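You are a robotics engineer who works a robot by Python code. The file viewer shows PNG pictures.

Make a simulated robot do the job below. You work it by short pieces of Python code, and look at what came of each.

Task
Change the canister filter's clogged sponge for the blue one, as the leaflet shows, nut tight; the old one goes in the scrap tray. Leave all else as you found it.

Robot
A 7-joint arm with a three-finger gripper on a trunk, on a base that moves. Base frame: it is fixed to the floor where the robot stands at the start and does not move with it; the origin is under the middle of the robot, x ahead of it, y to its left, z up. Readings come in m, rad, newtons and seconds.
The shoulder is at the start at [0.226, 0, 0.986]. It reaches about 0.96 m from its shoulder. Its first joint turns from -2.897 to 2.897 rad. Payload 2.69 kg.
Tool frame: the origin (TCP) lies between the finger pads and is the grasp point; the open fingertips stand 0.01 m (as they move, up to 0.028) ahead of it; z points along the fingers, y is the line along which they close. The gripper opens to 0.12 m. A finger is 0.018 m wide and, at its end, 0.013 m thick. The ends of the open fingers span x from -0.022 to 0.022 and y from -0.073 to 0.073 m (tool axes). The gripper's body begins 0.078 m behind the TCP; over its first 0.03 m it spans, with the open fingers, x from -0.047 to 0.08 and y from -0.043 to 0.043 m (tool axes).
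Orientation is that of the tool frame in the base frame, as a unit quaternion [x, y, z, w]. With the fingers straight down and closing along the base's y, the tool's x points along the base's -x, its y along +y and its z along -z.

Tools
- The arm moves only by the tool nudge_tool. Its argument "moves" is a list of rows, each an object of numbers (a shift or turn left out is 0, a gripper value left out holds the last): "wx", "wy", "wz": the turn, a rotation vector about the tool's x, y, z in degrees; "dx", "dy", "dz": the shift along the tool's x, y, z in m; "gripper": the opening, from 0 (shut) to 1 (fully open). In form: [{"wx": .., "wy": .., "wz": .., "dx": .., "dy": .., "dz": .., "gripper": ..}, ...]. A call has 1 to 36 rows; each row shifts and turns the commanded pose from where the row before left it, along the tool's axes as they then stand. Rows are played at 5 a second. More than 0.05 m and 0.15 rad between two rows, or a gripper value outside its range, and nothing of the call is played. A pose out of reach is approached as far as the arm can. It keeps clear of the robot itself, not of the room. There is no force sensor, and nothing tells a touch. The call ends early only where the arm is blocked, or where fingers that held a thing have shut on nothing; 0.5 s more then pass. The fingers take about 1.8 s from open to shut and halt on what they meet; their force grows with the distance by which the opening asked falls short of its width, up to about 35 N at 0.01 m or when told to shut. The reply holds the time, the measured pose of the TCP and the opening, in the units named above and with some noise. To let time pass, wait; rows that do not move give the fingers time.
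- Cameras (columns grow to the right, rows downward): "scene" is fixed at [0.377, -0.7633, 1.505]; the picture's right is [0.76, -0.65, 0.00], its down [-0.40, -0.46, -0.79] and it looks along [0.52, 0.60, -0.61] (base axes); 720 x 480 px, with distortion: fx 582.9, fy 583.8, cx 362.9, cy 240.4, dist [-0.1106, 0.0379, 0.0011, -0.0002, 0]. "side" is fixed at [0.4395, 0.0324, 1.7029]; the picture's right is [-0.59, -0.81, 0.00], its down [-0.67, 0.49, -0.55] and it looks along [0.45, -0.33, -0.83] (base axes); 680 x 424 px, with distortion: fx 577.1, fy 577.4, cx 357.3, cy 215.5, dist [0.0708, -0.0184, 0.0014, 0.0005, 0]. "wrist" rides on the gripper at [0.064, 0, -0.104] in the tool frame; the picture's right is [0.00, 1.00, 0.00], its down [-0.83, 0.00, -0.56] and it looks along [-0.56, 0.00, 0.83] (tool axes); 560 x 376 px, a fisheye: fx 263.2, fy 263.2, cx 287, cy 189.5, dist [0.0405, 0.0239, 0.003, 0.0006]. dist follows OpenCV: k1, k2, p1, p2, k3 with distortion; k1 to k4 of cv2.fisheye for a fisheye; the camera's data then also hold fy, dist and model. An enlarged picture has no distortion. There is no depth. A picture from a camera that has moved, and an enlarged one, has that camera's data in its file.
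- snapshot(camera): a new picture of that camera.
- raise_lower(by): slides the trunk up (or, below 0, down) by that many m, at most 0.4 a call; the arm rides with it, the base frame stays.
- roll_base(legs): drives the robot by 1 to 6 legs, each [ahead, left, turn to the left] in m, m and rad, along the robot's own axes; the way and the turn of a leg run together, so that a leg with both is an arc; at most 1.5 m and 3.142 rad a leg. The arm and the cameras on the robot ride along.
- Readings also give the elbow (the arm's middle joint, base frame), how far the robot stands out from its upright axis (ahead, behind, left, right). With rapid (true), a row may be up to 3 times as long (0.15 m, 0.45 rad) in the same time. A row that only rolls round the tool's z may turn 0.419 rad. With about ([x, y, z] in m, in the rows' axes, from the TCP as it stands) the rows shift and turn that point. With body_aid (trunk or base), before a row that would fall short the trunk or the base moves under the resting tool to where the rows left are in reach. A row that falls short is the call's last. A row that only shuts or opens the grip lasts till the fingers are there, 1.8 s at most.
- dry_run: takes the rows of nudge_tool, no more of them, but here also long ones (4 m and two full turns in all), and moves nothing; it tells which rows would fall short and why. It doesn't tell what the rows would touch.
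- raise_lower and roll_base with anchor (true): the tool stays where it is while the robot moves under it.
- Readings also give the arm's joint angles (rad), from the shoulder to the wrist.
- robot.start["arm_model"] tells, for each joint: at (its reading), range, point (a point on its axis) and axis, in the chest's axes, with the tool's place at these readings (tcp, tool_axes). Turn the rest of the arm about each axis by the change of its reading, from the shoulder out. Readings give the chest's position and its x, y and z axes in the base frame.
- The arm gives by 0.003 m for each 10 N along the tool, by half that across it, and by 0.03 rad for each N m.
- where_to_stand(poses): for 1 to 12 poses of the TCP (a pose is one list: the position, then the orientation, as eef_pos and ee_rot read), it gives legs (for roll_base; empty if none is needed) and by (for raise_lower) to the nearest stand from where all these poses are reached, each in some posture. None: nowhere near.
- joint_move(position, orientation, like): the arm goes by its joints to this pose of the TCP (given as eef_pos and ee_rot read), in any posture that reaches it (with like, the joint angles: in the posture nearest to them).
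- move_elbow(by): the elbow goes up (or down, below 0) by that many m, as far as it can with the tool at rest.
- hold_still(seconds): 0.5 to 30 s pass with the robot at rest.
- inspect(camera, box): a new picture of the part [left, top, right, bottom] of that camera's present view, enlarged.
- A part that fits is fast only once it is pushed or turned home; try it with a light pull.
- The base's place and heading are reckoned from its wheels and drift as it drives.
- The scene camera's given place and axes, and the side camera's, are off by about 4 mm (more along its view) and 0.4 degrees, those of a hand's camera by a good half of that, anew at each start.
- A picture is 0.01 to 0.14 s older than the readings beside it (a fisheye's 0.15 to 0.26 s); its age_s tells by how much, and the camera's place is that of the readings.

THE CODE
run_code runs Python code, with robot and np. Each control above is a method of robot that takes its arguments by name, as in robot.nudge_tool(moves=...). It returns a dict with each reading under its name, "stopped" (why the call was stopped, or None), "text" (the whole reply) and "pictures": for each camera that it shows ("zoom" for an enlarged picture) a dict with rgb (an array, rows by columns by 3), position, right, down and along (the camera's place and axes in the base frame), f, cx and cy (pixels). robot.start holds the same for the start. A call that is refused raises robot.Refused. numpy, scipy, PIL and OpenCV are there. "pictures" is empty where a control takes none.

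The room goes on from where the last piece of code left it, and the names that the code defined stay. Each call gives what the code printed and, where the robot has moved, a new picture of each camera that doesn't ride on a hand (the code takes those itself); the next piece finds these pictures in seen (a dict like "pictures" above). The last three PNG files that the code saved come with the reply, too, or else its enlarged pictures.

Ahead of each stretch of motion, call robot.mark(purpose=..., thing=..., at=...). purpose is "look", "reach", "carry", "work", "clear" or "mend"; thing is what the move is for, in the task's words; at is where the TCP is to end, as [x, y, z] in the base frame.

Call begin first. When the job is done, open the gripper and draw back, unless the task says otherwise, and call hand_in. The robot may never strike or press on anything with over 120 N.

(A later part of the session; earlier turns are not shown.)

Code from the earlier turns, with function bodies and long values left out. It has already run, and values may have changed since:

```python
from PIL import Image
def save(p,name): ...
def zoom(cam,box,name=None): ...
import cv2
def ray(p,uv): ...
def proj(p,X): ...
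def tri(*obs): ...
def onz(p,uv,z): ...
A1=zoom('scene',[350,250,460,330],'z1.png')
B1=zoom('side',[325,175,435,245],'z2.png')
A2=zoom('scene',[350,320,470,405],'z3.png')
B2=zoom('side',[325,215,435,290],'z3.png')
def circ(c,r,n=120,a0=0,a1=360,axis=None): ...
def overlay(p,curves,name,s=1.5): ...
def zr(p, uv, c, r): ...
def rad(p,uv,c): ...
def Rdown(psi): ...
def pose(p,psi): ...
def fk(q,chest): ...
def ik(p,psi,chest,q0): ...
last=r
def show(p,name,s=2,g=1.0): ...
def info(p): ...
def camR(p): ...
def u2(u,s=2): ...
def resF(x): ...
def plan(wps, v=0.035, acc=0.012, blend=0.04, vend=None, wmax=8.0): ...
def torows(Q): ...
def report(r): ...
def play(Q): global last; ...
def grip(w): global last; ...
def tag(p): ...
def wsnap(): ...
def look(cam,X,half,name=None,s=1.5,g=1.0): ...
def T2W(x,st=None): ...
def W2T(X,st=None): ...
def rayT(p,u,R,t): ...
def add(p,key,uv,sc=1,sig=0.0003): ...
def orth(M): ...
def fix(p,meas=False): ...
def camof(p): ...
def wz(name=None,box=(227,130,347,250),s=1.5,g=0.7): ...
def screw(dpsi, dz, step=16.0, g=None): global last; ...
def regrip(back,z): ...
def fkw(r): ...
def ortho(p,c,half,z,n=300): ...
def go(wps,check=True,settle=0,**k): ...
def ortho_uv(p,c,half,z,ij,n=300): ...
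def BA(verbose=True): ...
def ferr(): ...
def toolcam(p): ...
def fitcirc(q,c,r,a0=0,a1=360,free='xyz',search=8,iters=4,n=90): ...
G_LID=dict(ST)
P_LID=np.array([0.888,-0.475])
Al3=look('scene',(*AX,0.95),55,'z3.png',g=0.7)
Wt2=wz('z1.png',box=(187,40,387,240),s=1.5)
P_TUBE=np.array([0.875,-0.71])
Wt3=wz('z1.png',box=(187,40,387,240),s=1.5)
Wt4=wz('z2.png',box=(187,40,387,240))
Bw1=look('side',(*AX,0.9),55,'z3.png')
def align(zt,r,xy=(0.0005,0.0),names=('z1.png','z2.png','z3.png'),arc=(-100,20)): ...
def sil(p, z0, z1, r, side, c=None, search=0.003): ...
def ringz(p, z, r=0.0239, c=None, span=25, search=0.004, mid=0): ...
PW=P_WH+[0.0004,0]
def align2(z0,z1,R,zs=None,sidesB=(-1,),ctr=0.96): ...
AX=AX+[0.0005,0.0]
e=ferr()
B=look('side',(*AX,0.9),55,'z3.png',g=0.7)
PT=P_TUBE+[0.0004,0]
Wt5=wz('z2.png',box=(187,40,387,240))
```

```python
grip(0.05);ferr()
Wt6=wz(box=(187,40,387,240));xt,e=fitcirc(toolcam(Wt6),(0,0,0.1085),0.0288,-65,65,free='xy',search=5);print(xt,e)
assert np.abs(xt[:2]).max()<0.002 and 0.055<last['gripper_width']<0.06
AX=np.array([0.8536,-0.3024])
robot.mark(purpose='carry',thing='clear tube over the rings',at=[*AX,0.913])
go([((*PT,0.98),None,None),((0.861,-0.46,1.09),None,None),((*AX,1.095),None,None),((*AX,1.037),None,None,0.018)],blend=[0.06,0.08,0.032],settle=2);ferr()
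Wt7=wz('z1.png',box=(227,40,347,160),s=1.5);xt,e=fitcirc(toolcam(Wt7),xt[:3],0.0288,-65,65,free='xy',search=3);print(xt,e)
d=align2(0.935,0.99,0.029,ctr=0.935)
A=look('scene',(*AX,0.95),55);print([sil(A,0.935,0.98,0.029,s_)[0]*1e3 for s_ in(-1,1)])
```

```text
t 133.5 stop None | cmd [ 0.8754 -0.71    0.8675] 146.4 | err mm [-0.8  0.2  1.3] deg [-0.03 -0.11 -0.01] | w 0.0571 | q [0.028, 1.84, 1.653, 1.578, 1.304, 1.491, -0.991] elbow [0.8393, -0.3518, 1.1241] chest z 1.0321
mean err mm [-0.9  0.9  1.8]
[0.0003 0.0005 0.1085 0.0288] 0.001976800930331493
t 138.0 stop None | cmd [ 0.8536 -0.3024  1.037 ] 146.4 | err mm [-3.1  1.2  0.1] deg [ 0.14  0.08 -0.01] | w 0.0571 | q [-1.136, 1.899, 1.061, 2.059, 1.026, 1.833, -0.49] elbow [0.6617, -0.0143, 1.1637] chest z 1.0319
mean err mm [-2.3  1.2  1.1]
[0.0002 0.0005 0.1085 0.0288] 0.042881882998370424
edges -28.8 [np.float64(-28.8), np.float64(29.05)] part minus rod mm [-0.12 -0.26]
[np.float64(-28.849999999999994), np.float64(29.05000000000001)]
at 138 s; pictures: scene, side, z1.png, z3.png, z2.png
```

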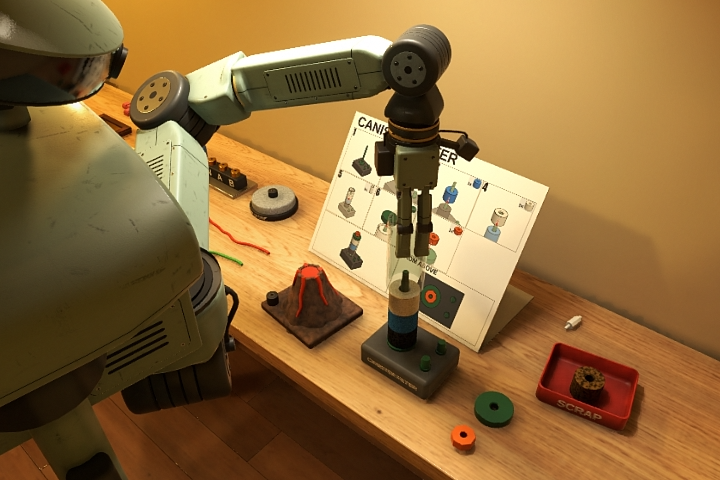

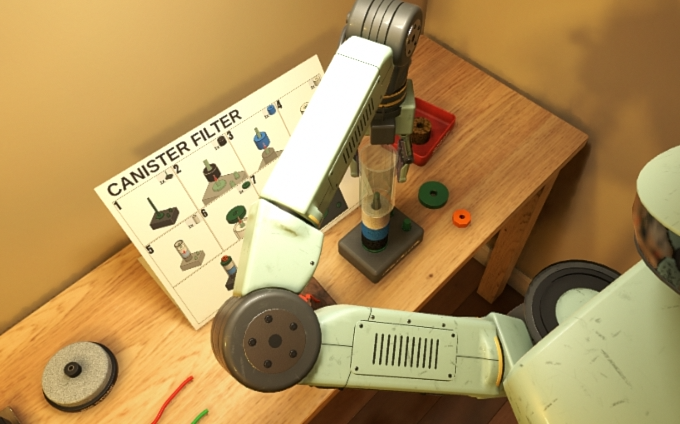

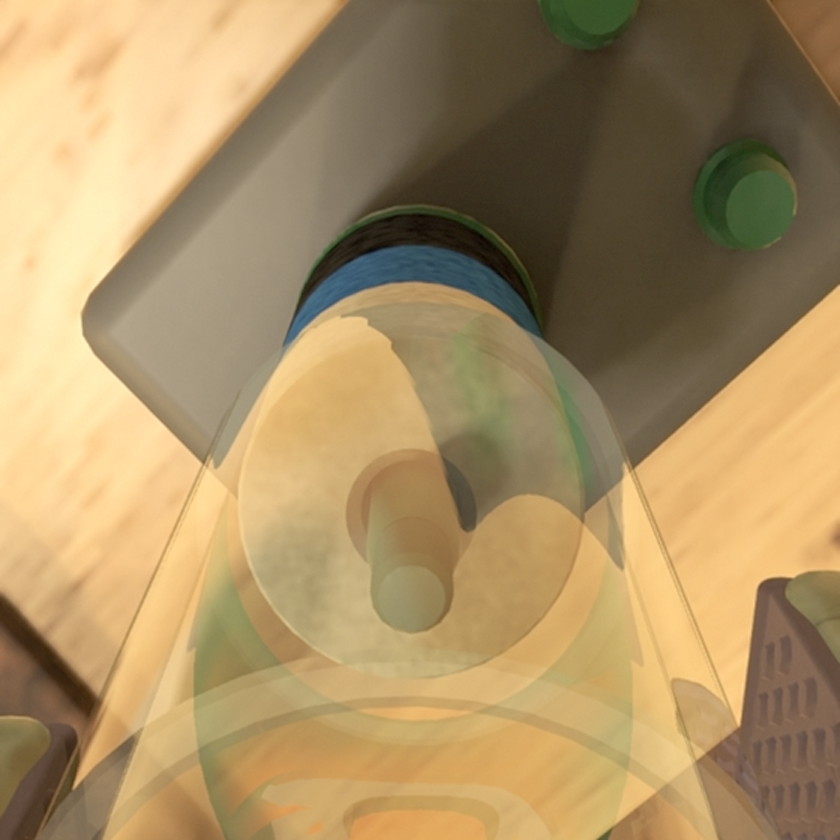

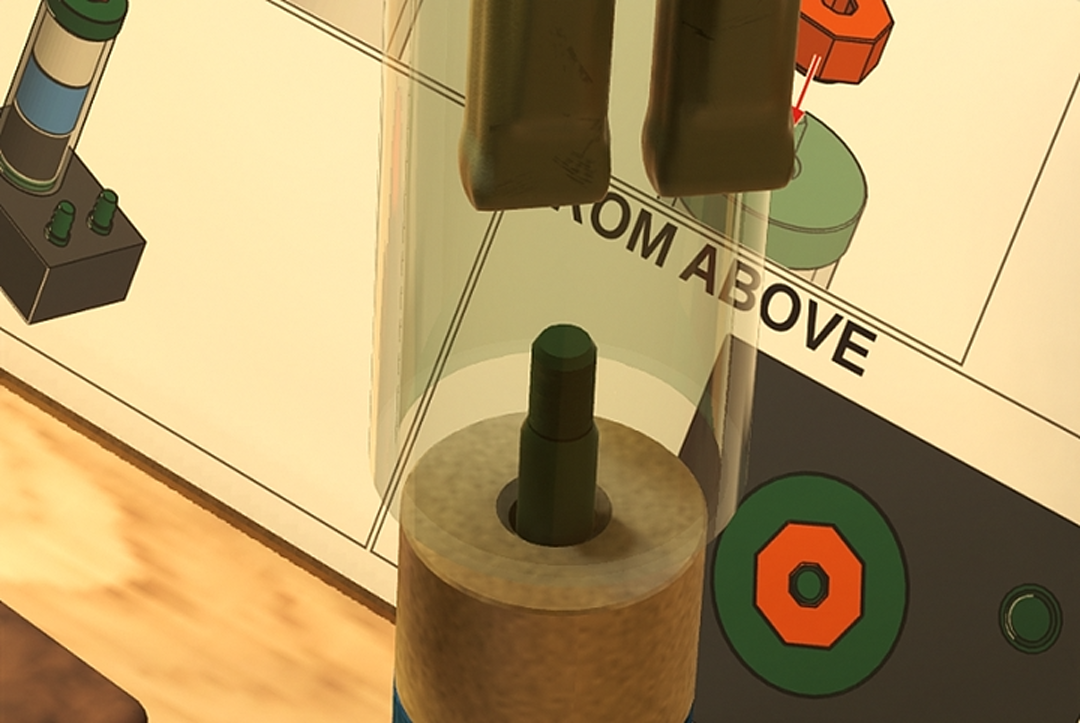

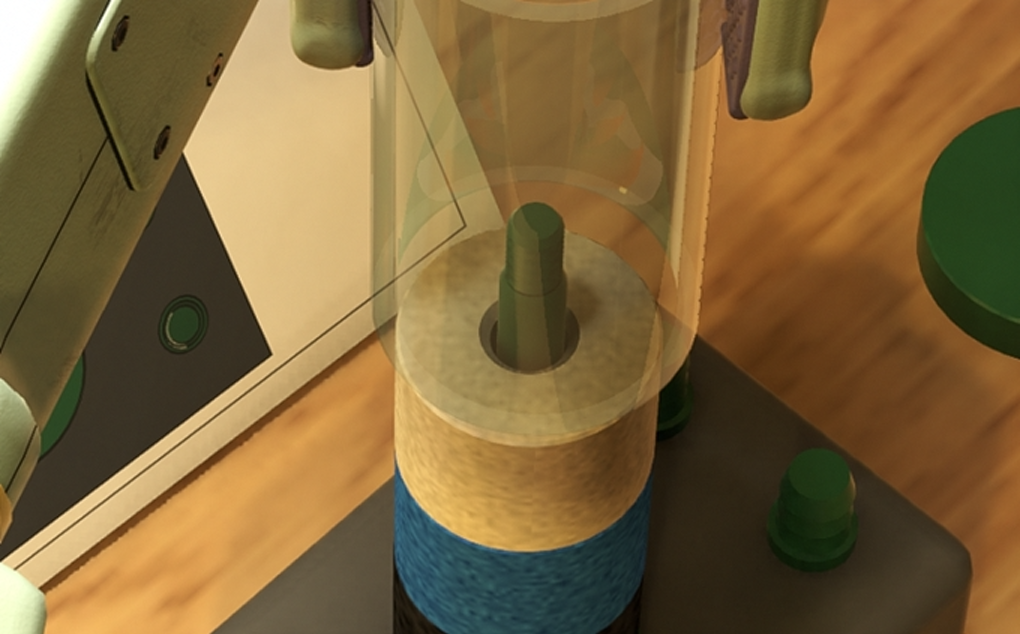

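```python
AX=AX+[0.0001,0.0004]
go([((*AX,1.033),None,None),((*AX,1.015),None,None)],v=0.006,acc=0.003,vend=0.004,blend=0.002);e=ferr()
assert e[2]<3
go([((*AX,0.924),None,None,0.014)],acc=0.005,settle=1);ferr()
Wt8=wz('z1.png',box=(187,40,387,240),s=1.5);print(fitcirc(toolcam(Wt8),xt[:3],0.0288,-65,65,free='xy',search=3))
d=align2(0.82,0.85,0.029,ctr=0.84)
A=look('scene',(*AX,0.84),55);print([sil(A,0.82,0.87,0.029,s_,search=0.0015)[0]*1e3 for s_ in(-1,1)])
```

```text
t 139.2 stop None | cmd [ 0.8537 -0.302   1.015 ] 146.4 | err mm [-1.8  1.3  0.3] deg [ 0.14  0.08 -0.01] | w 0.0571 | q [-1.143, 1.873, 1.096, 2.098, 1.061, 1.801, -0.497] elbow [0.6649, -0.012, 1.1537] chest z 1.0319
mean err mm [-1.4  1.1  1.5]
t 141.4 stop None | cmd [ 0.8537 -0.302   0.924 ] 146.4 | err mm [-0.4  0.8  0.7] deg [ 0.14  0.08 -0.01] | w 0.0571 | q [-1.161, 1.768, 1.276, 2.231, 1.234, 1.677, -0.525] elbow [0.6666, 0.0019, 1.1136] chest z 1.0319
mean err mm [-0.8  0.8  1.6]
(array([0.0003, 0.0006, 0.1085, 0.0288]), 0.0023102063081373997)
edges -28.7 [np.float64(-28.7), np.float64(29.25)] part minus rod mm [-0.15 -0.43]
[np.float64(-28.050000000000004), np.float64(29.15)]
at 141 s; pictures: scene, side, z1.png, z3.png, z2.png
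```

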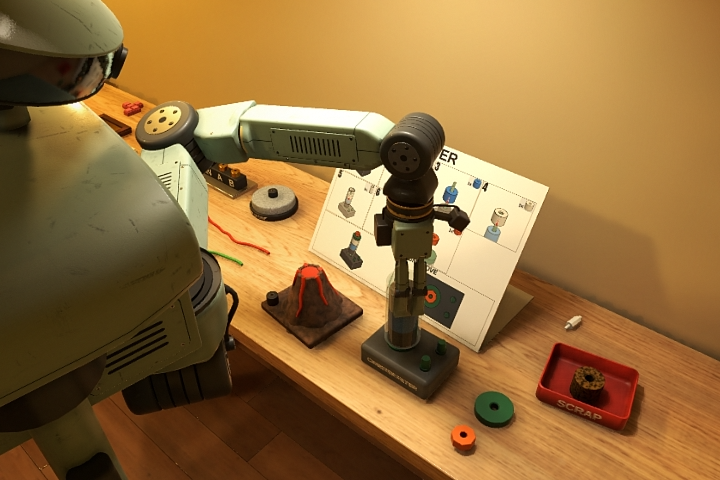

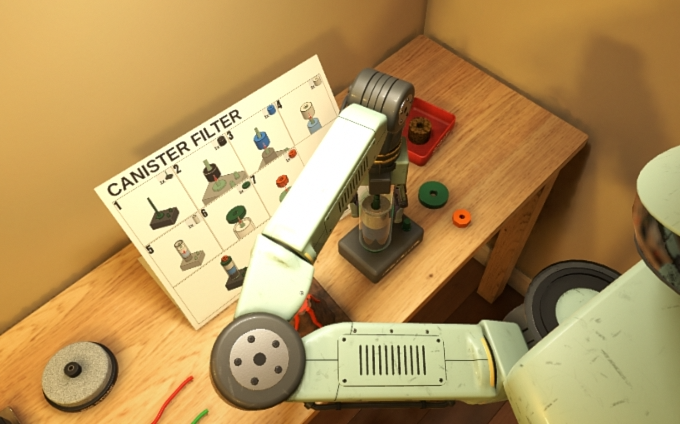

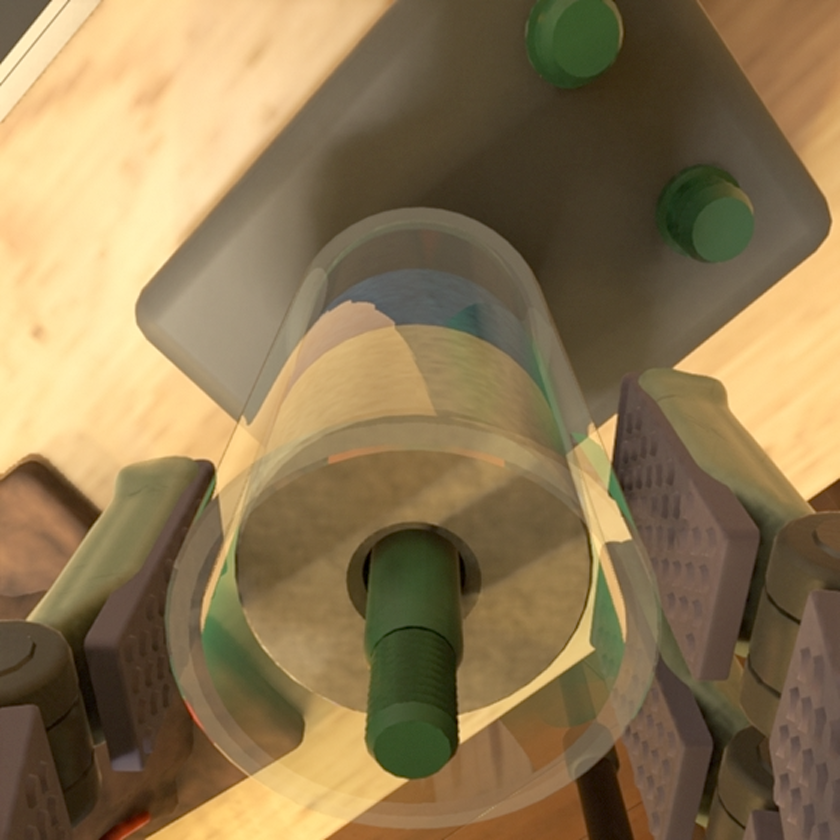

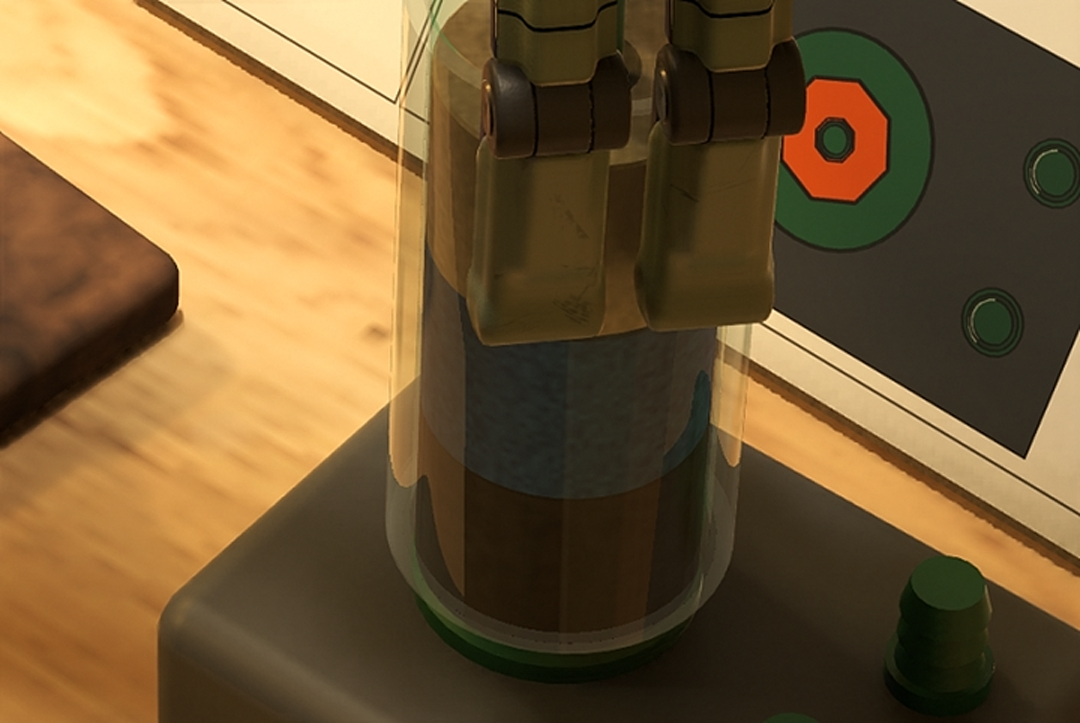

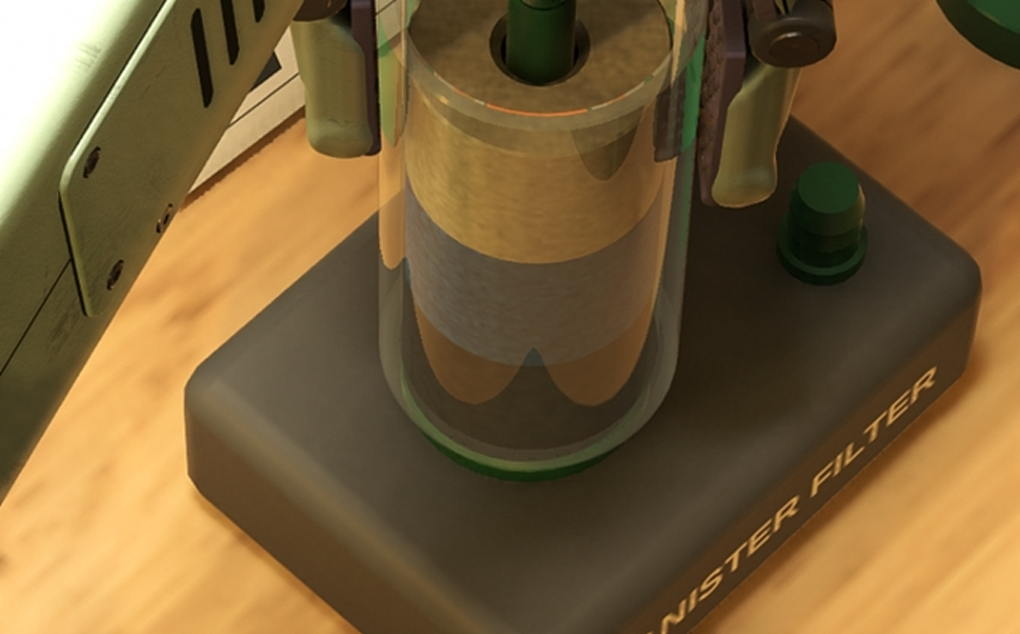

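```python
AX=AX+[0.0,0.0003]
robot.mark(purpose='work',thing='clear tube: press home on its seat',at=[*AX,0.912])
go([((*AX,0.9095),None,None)],v=0.004,acc=0.002,vend=0.001,settle=1);ferr()
Wt9=wz('z1.png',box=(187,40,387,240),s=1.5);print(fitcirc(toolcam(Wt9),xt[:3],0.0288,-65,65,free='xy',search=3))
A=zoom('scene',[350,320,470,405]);B=zoom('side',[325,215,435,290])
Image.fromarray(np.hstack([A2['rgb'][:260,150:500],A['rgb'][:260,150:500]])).resize((1400,520)).save('z2.png')
Image.fromarray(np.hstack([B2['rgb'][:260,150:500],B['rgb'][:260,150:500]])).resize((1400,520)).save('z3.png')
```

```text
t 142.7 stop None | cmd [ 0.8537 -0.3017  0.9095] 146.4 | err mm [-0.4 -0.   3.1] deg [-0.03 -0.11 -0.01] | w 0.0571 | q [-1.162, 1.754, 1.304, 2.243, 1.262, 1.66, -0.527] elbow [0.6695, 0.005, 1.1069] chest z 1.0321
mean err mm [-0.5  0.2  4. ]
(array([0.0004, 0.0005, 0.1085, 0.0288]), 0.009381669027605163)
at 143 s; pictures: scene, side, z1.png, z2.png, z3.png
```

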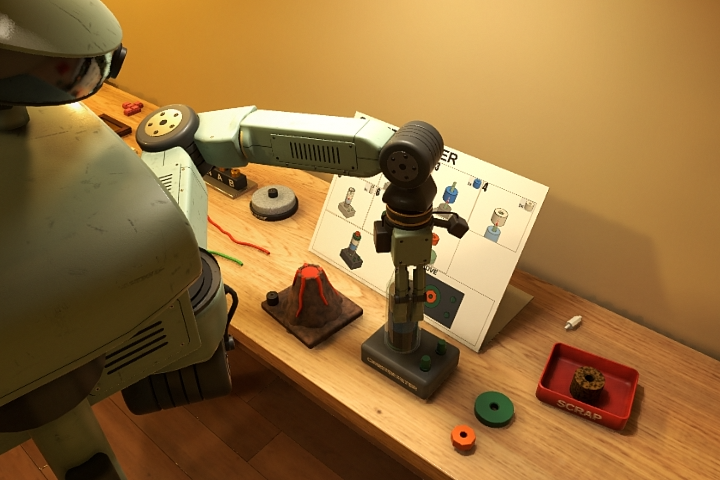

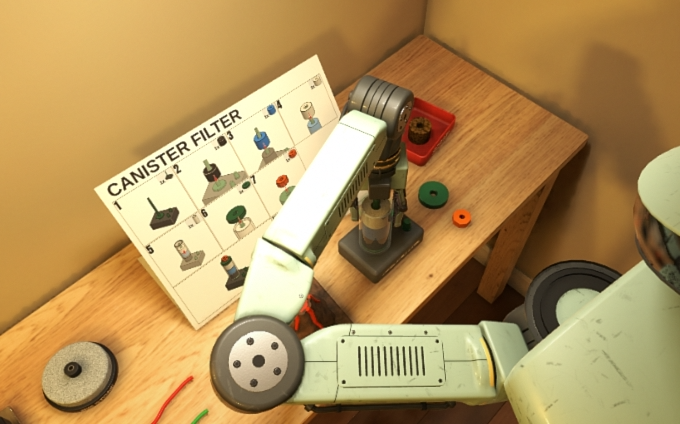

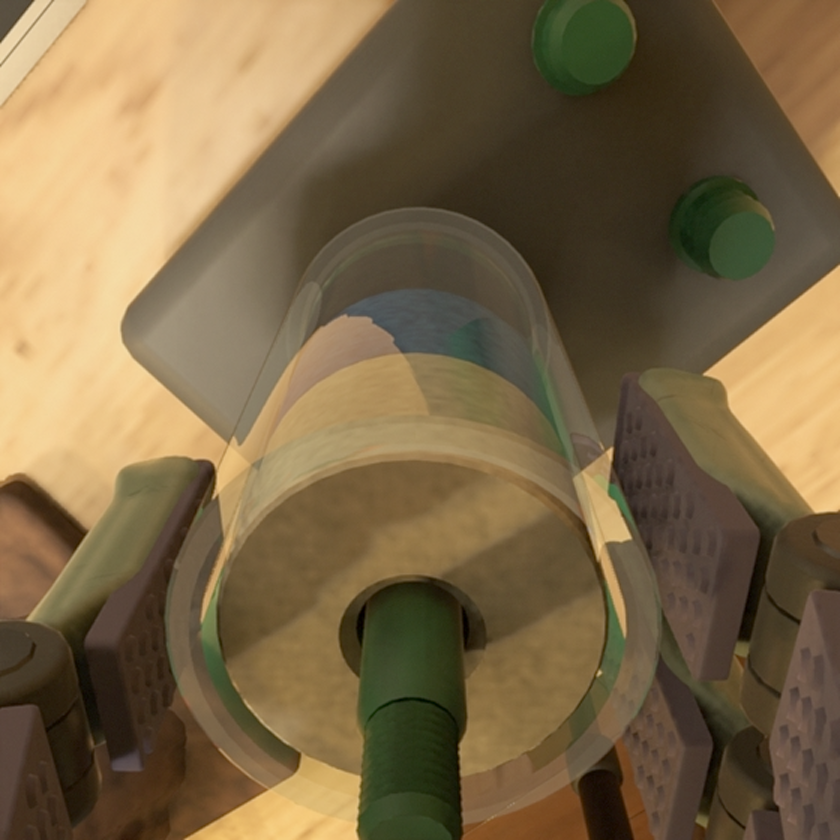

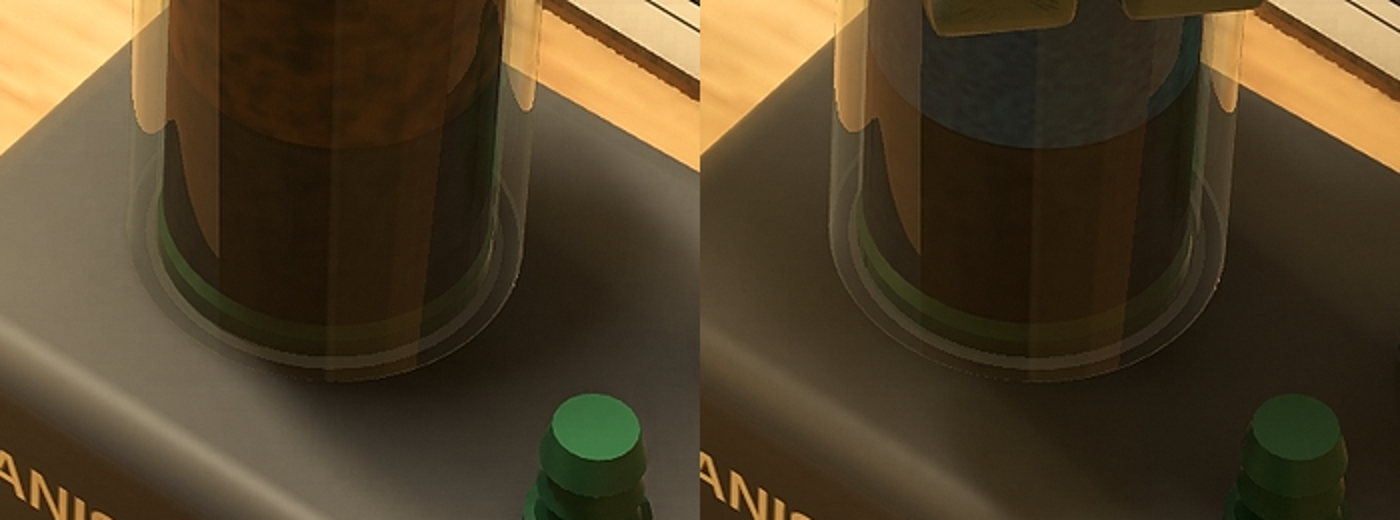

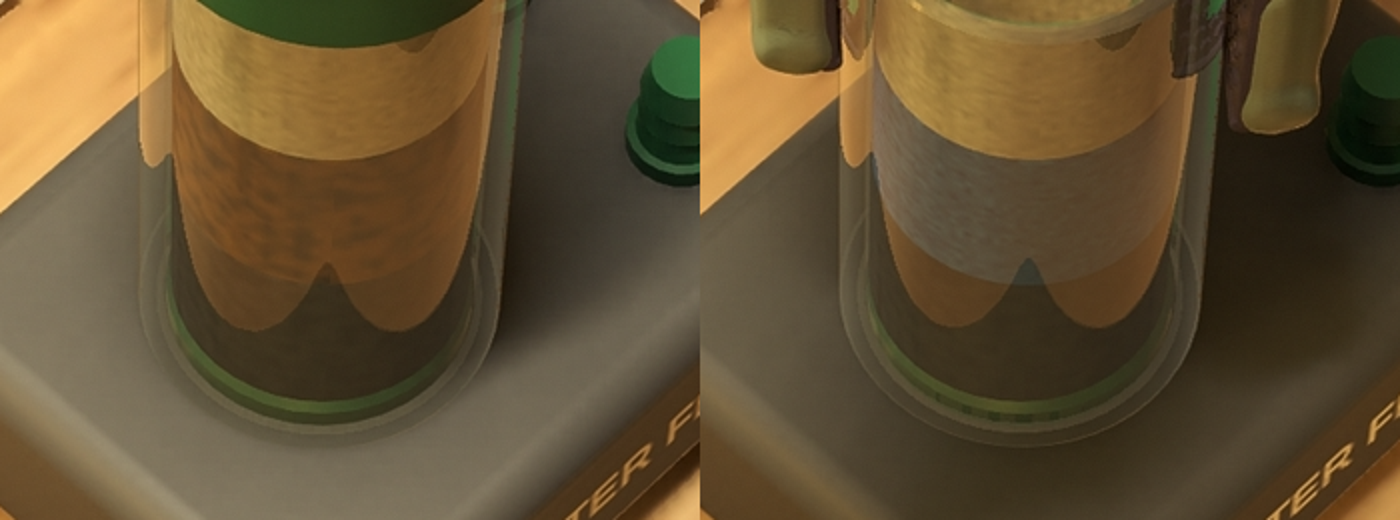

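```python
robot.mark(purpose='clear',thing='clear tube',at=[*AX,1.0])
grip(0.078);ferr()
PL=np.array([0.8888,-0.4748])
robot.mark(purpose='reach',thing='lid',at=[*PL,0.789])
go([((*AX,1.015),None,None,0.028),((0.882,-0.45,1.005),None,None),((*PL,0.89),None,0.076),((*PL,0.789),None,0.074,0.025)],blend=[0.04,0.06,0.04],settle=1);ferr()
Wl6=wz('z2.png',box=(192,70,382,260));x,e=fitcirc(toolcam(Wl6),(0,0,0.015),0.0292,100,260,free='xyz');print('lid',x,e)
assert np.abs(x[:2]).max()<0.002
grip(0.05);ferr()
Wl7=wz('z1.png',box=(192,70,382,260));xl,e=fitcirc(toolcam(Wl7),x[:3],0.0292,125,235,free='xy');print('lid',xl,e)
look('scene',(*AX,0.88),70,'z3.png',g=0.7);
```

```text
t 143.5 stop None | cmd [ 0.8537 -0.3017  0.9095] 146.4 | err mm [0.1 0.8 1.2] deg [-0.   -0.   -0.01] | w 0.0775 | q [-1.164, 1.752, 1.309, 2.244, 1.265, 1.658, -0.527] elbow [0.6628, 0.0064, 1.1025] chest z 1.0319
mean err mm [-0.3  1.   1.9]
t 147.2 stop None | cmd [ 0.8888 -0.4748  0.789 ] 146.4 | err mm [-1.   1.2  0.3] deg [ 0.22 -0.07  0.14] | w 0.0746 | q [-0.613, 1.763, 1.7, 2.075, 1.463, 1.368, -0.846] elbow [0.8033, -0.1285, 1.094] chest z 1.0321
mean err mm [-1.   1.1  1.5]
lid [0.0049 0.0005 0.0095 0.0292] 0.29031972975860665
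Traceback (most recent call last):
  File "code64", line 8, in <module>
    assert np.abs(x[:2]).max()<0.002
           ^^^^^^^^^^^^^^^^^^^^^^^^^
AssertionError
at 147 s; pictures: scene, side, z2.png
```

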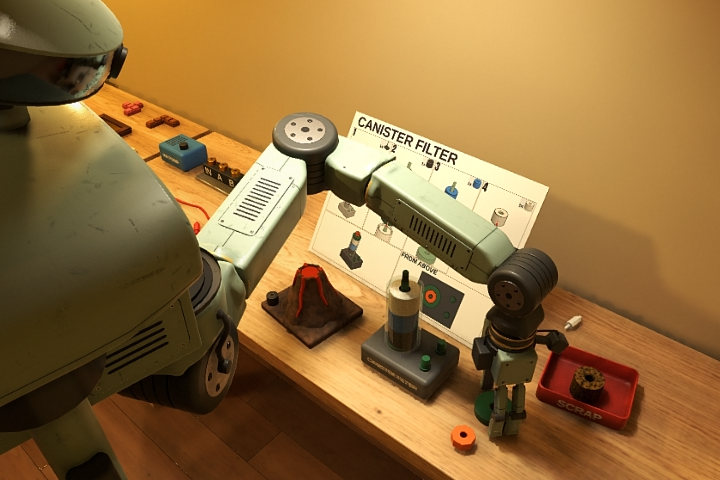

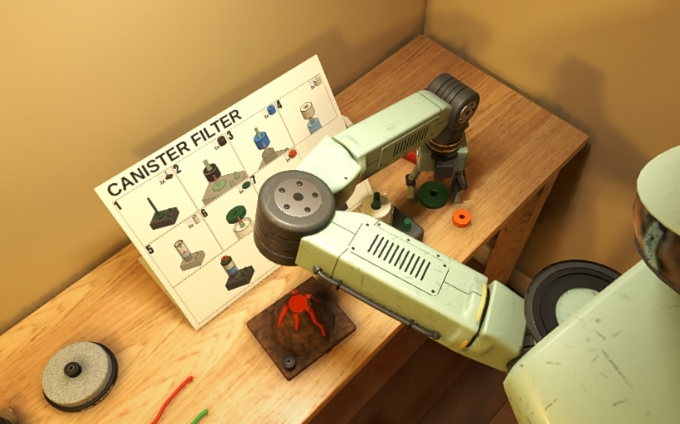

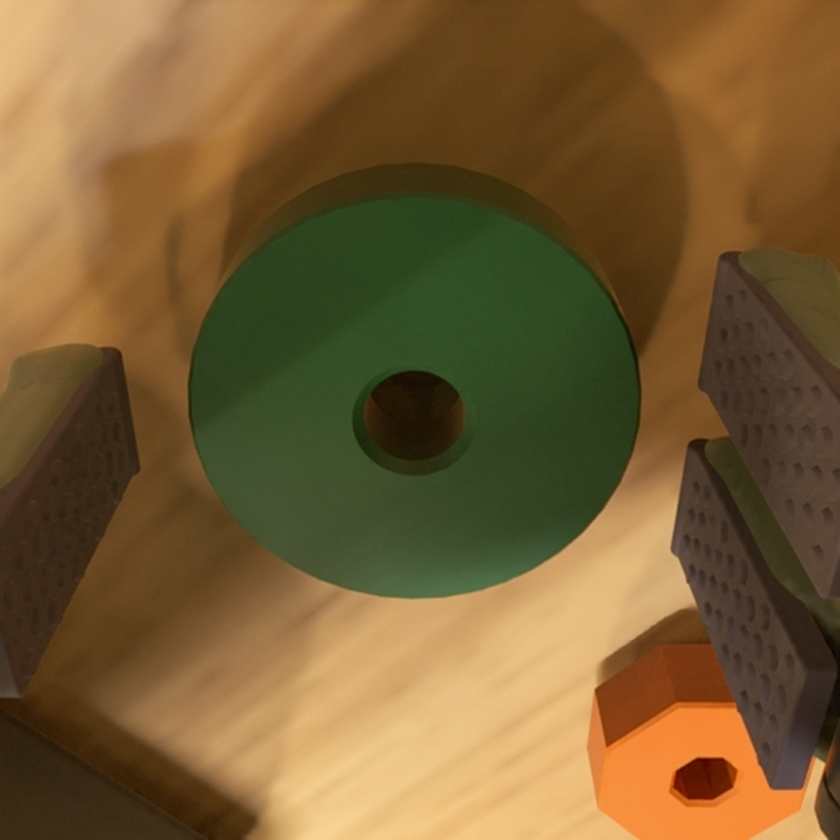

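```python
print(Wl6['age_s']);print(fitcirc(toolcam(Wl6),(0.001,0,0.019),0.0292,90,270,free='xyz',search=12))
W=wz('z2.png',box=(192,70,382,260));print(W['age_s'],fitcirc(toolcam(W),(0.001,0,0.019),0.0292,90,270,free='xyz',search=16))
look('scene',(*P_LID,0.775),55,'z3.png',g=0.7);
```

```text
0.216
(array([0.0012, 0.0002, 0.0204, 0.0292]), 0.026627869397366152)
0.216 (array([0.0012, 0.0002, 0.0205, 0.0292]), 0.029781919076059607)
at 147 s; pictures: z2.png, z3.png
```

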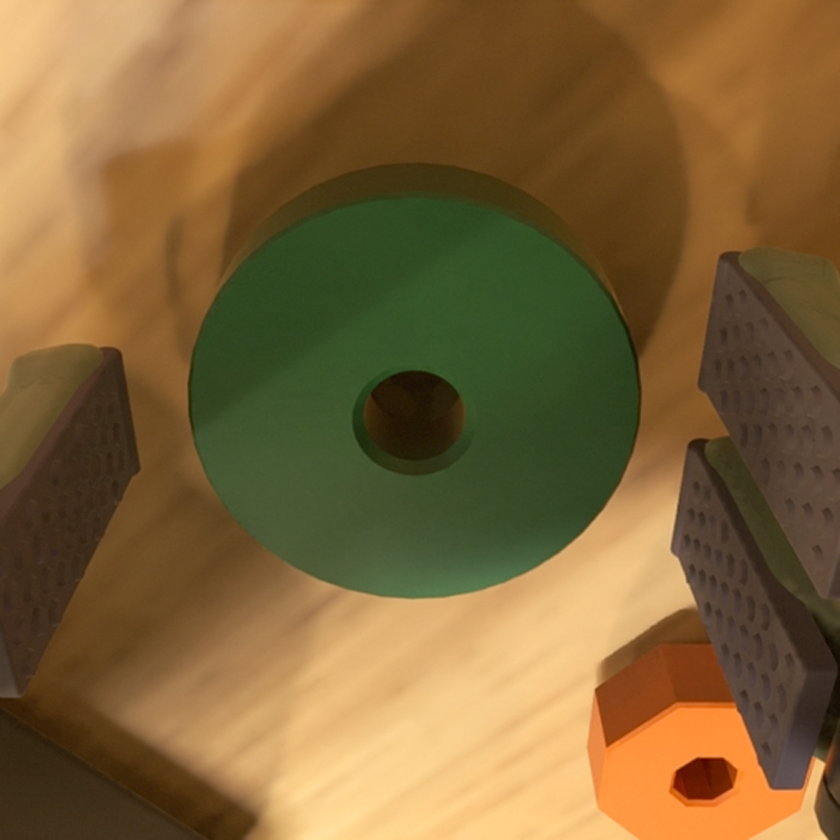

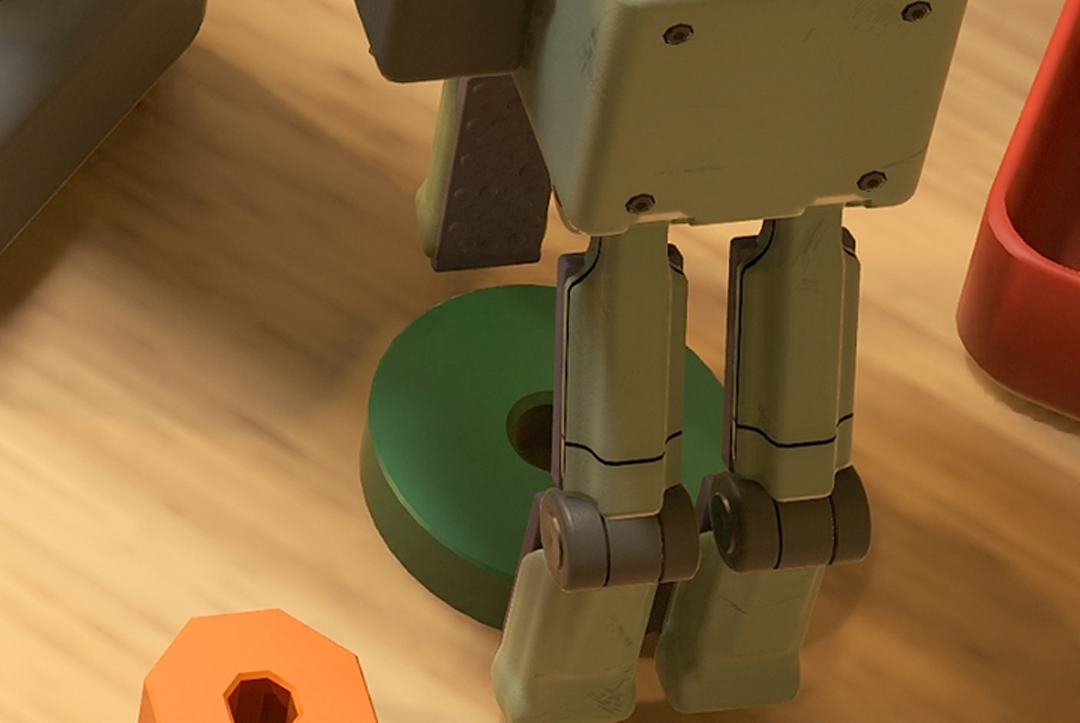

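```python
grip(0.05);ferr()
Wl7=wz('z1.png',box=(192,70,382,260));xl,e=fitcirc(toolcam(Wl7),(0.001,0,0.016),0.0292,125,235,free='xy');print('lid',xl,e)
assert np.abs(xl[:2]).max()<0.002 and 0.057<last['gripper_width']<0.061
AX=np.array([0.8532,-0.3020])
robot.mark(purpose='carry',thing='lid onto the tube',at=[*AX,0.952])
go([((*PL,0.89),None,None),((0.88,-0.43,1.018),None,None),((*AX,1.018),None,None),((*AX,0.990),None,None,0.012)],blend=[0.05,0.06,0.025],settle=2);ferr()
d=align2(0.963,0.972,0.030,(0.963,0.972))
print('as taken off',sil(Al3,0.971,0.98,0.03,-1)[0]*1e3,'at start',sil(A1,0.924,0.934,0.03,-1)[0]*1e3,sil(A1,0.924,0.934,0.03,1)[0]*1e3)
```

```text
t 148.5 stop None | cmd [ 0.8888 -0.4748  0.789 ] 146.4 | err mm [-1.3  1.1  0.3] deg [ 0.11 -0.03  0.14] | w 0.0583 | q [-0.614, 1.763, 1.7, 2.075, 1.464, 1.368, -0.848] elbow [0.8033, -0.1285, 1.094] chest z 1.0321
mean err mm [-0.9  1.3  1.5]
lid [ 0.0001 -0.0001  0.016   0.0292] 0.0026103950962717837
t 151.8 stop None | cmd [ 0.8532 -0.302   0.99  ] 146.4 | err mm [-1.5  0.4 -0.7] deg [ 0.11 -0.03  0.14] | w 0.0583 | q [-1.154, 1.85, 1.143, 2.143, 1.1, 1.758, -0.504] elbow [0.6615, -0.0058, 1.1426] chest z 1.032
mean err mm [-1.2  0.5  1. ]
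edges -30.35 [np.float64(-29.55), np.float64(29.9)] part minus rod mm [-0.59  0.06]
as taken off -30.499999999999993 at start -29.79999999999999 30.200000000000006
at 152 s; pictures: scene, side, z1.png, z3.png, z2.png
```

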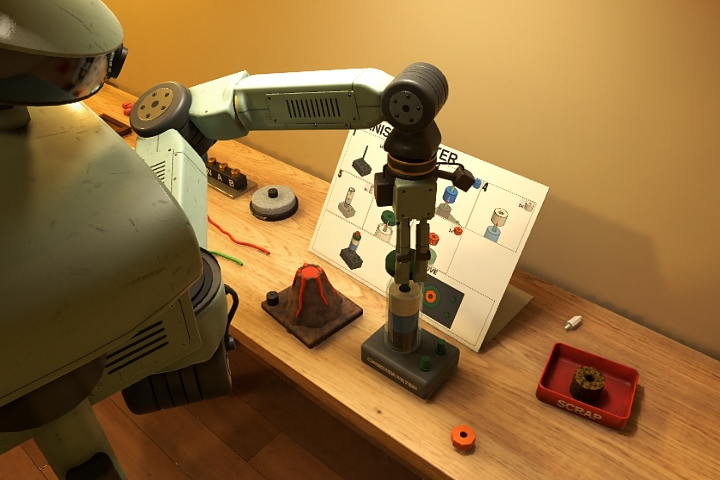

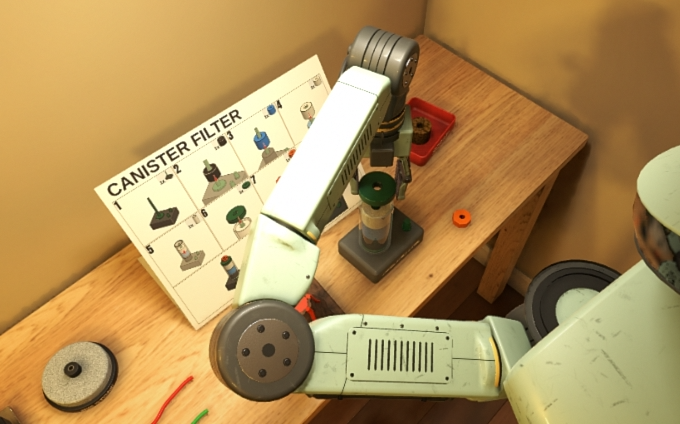

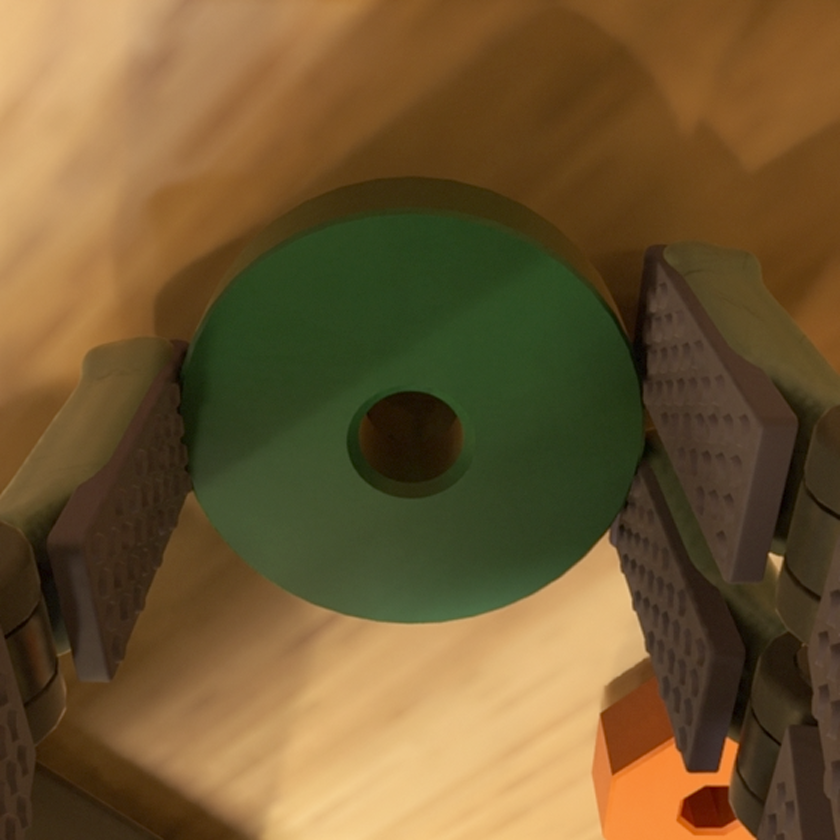

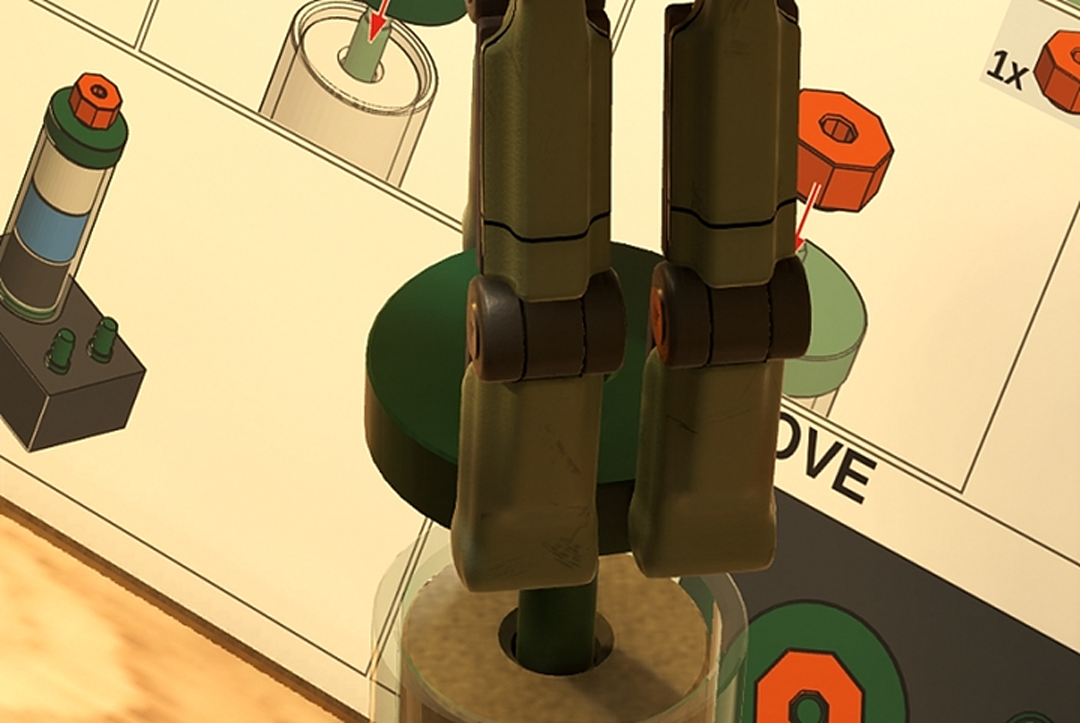

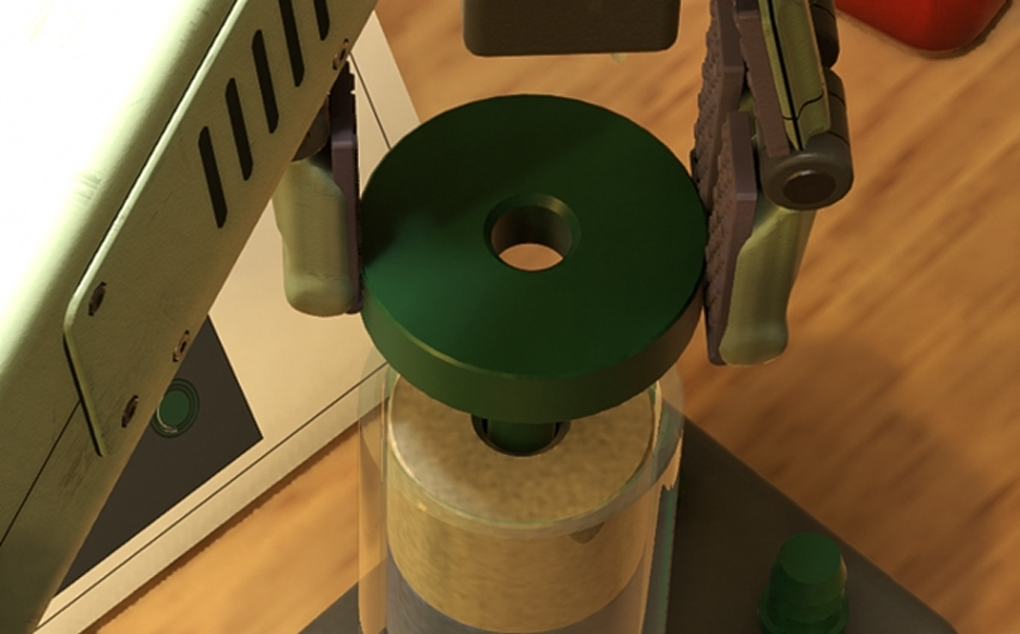

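```python
AX=AX+[0.0005,0.0]
go([((*AX,0.985),None,None),((*AX,0.958),None,None),((*AX,0.9495),None,None,0.004)],v=0.007,acc=0.003,vend=0.001,blend=0.003,settle=1);ferr()
Wl8=wz('z1.png',box=(192,70,382,260))
A=look('scene',(*AX,0.94),55,'z3.png',g=0.7);B=zoom('side',[325,175,435,245]);show(B,'z2.png',1.5)
print('lid bottom',ringz(B,0.922,0.03),'was',ringz(B1,0.922,0.03),'| scene',ringz(A,0.922,0.03,span=12,mid=-55),'was',ringz(A1,0.922,0.03,span=12,mid=-55))
```

```text
t 153.8 stop None | cmd [ 0.8537 -0.302   0.9495] 146.4 | err mm [-0.7  0.1  3.6] deg [ 0.22 -0.07  0.14] | w 0.0583 | q [-1.159, 1.806, 1.222, 2.194, 1.175, 1.707, -0.515] elbow [0.6633, 0.0001, 1.126] chest z 1.0323
mean err mm [-0.3  0.7  4.2]
lid bottom 0.9228 was 0.923 | scene 0.9236 was 0.9232
at 154 s; pictures: scene, side, z1.png, z3.png, z2.png
```

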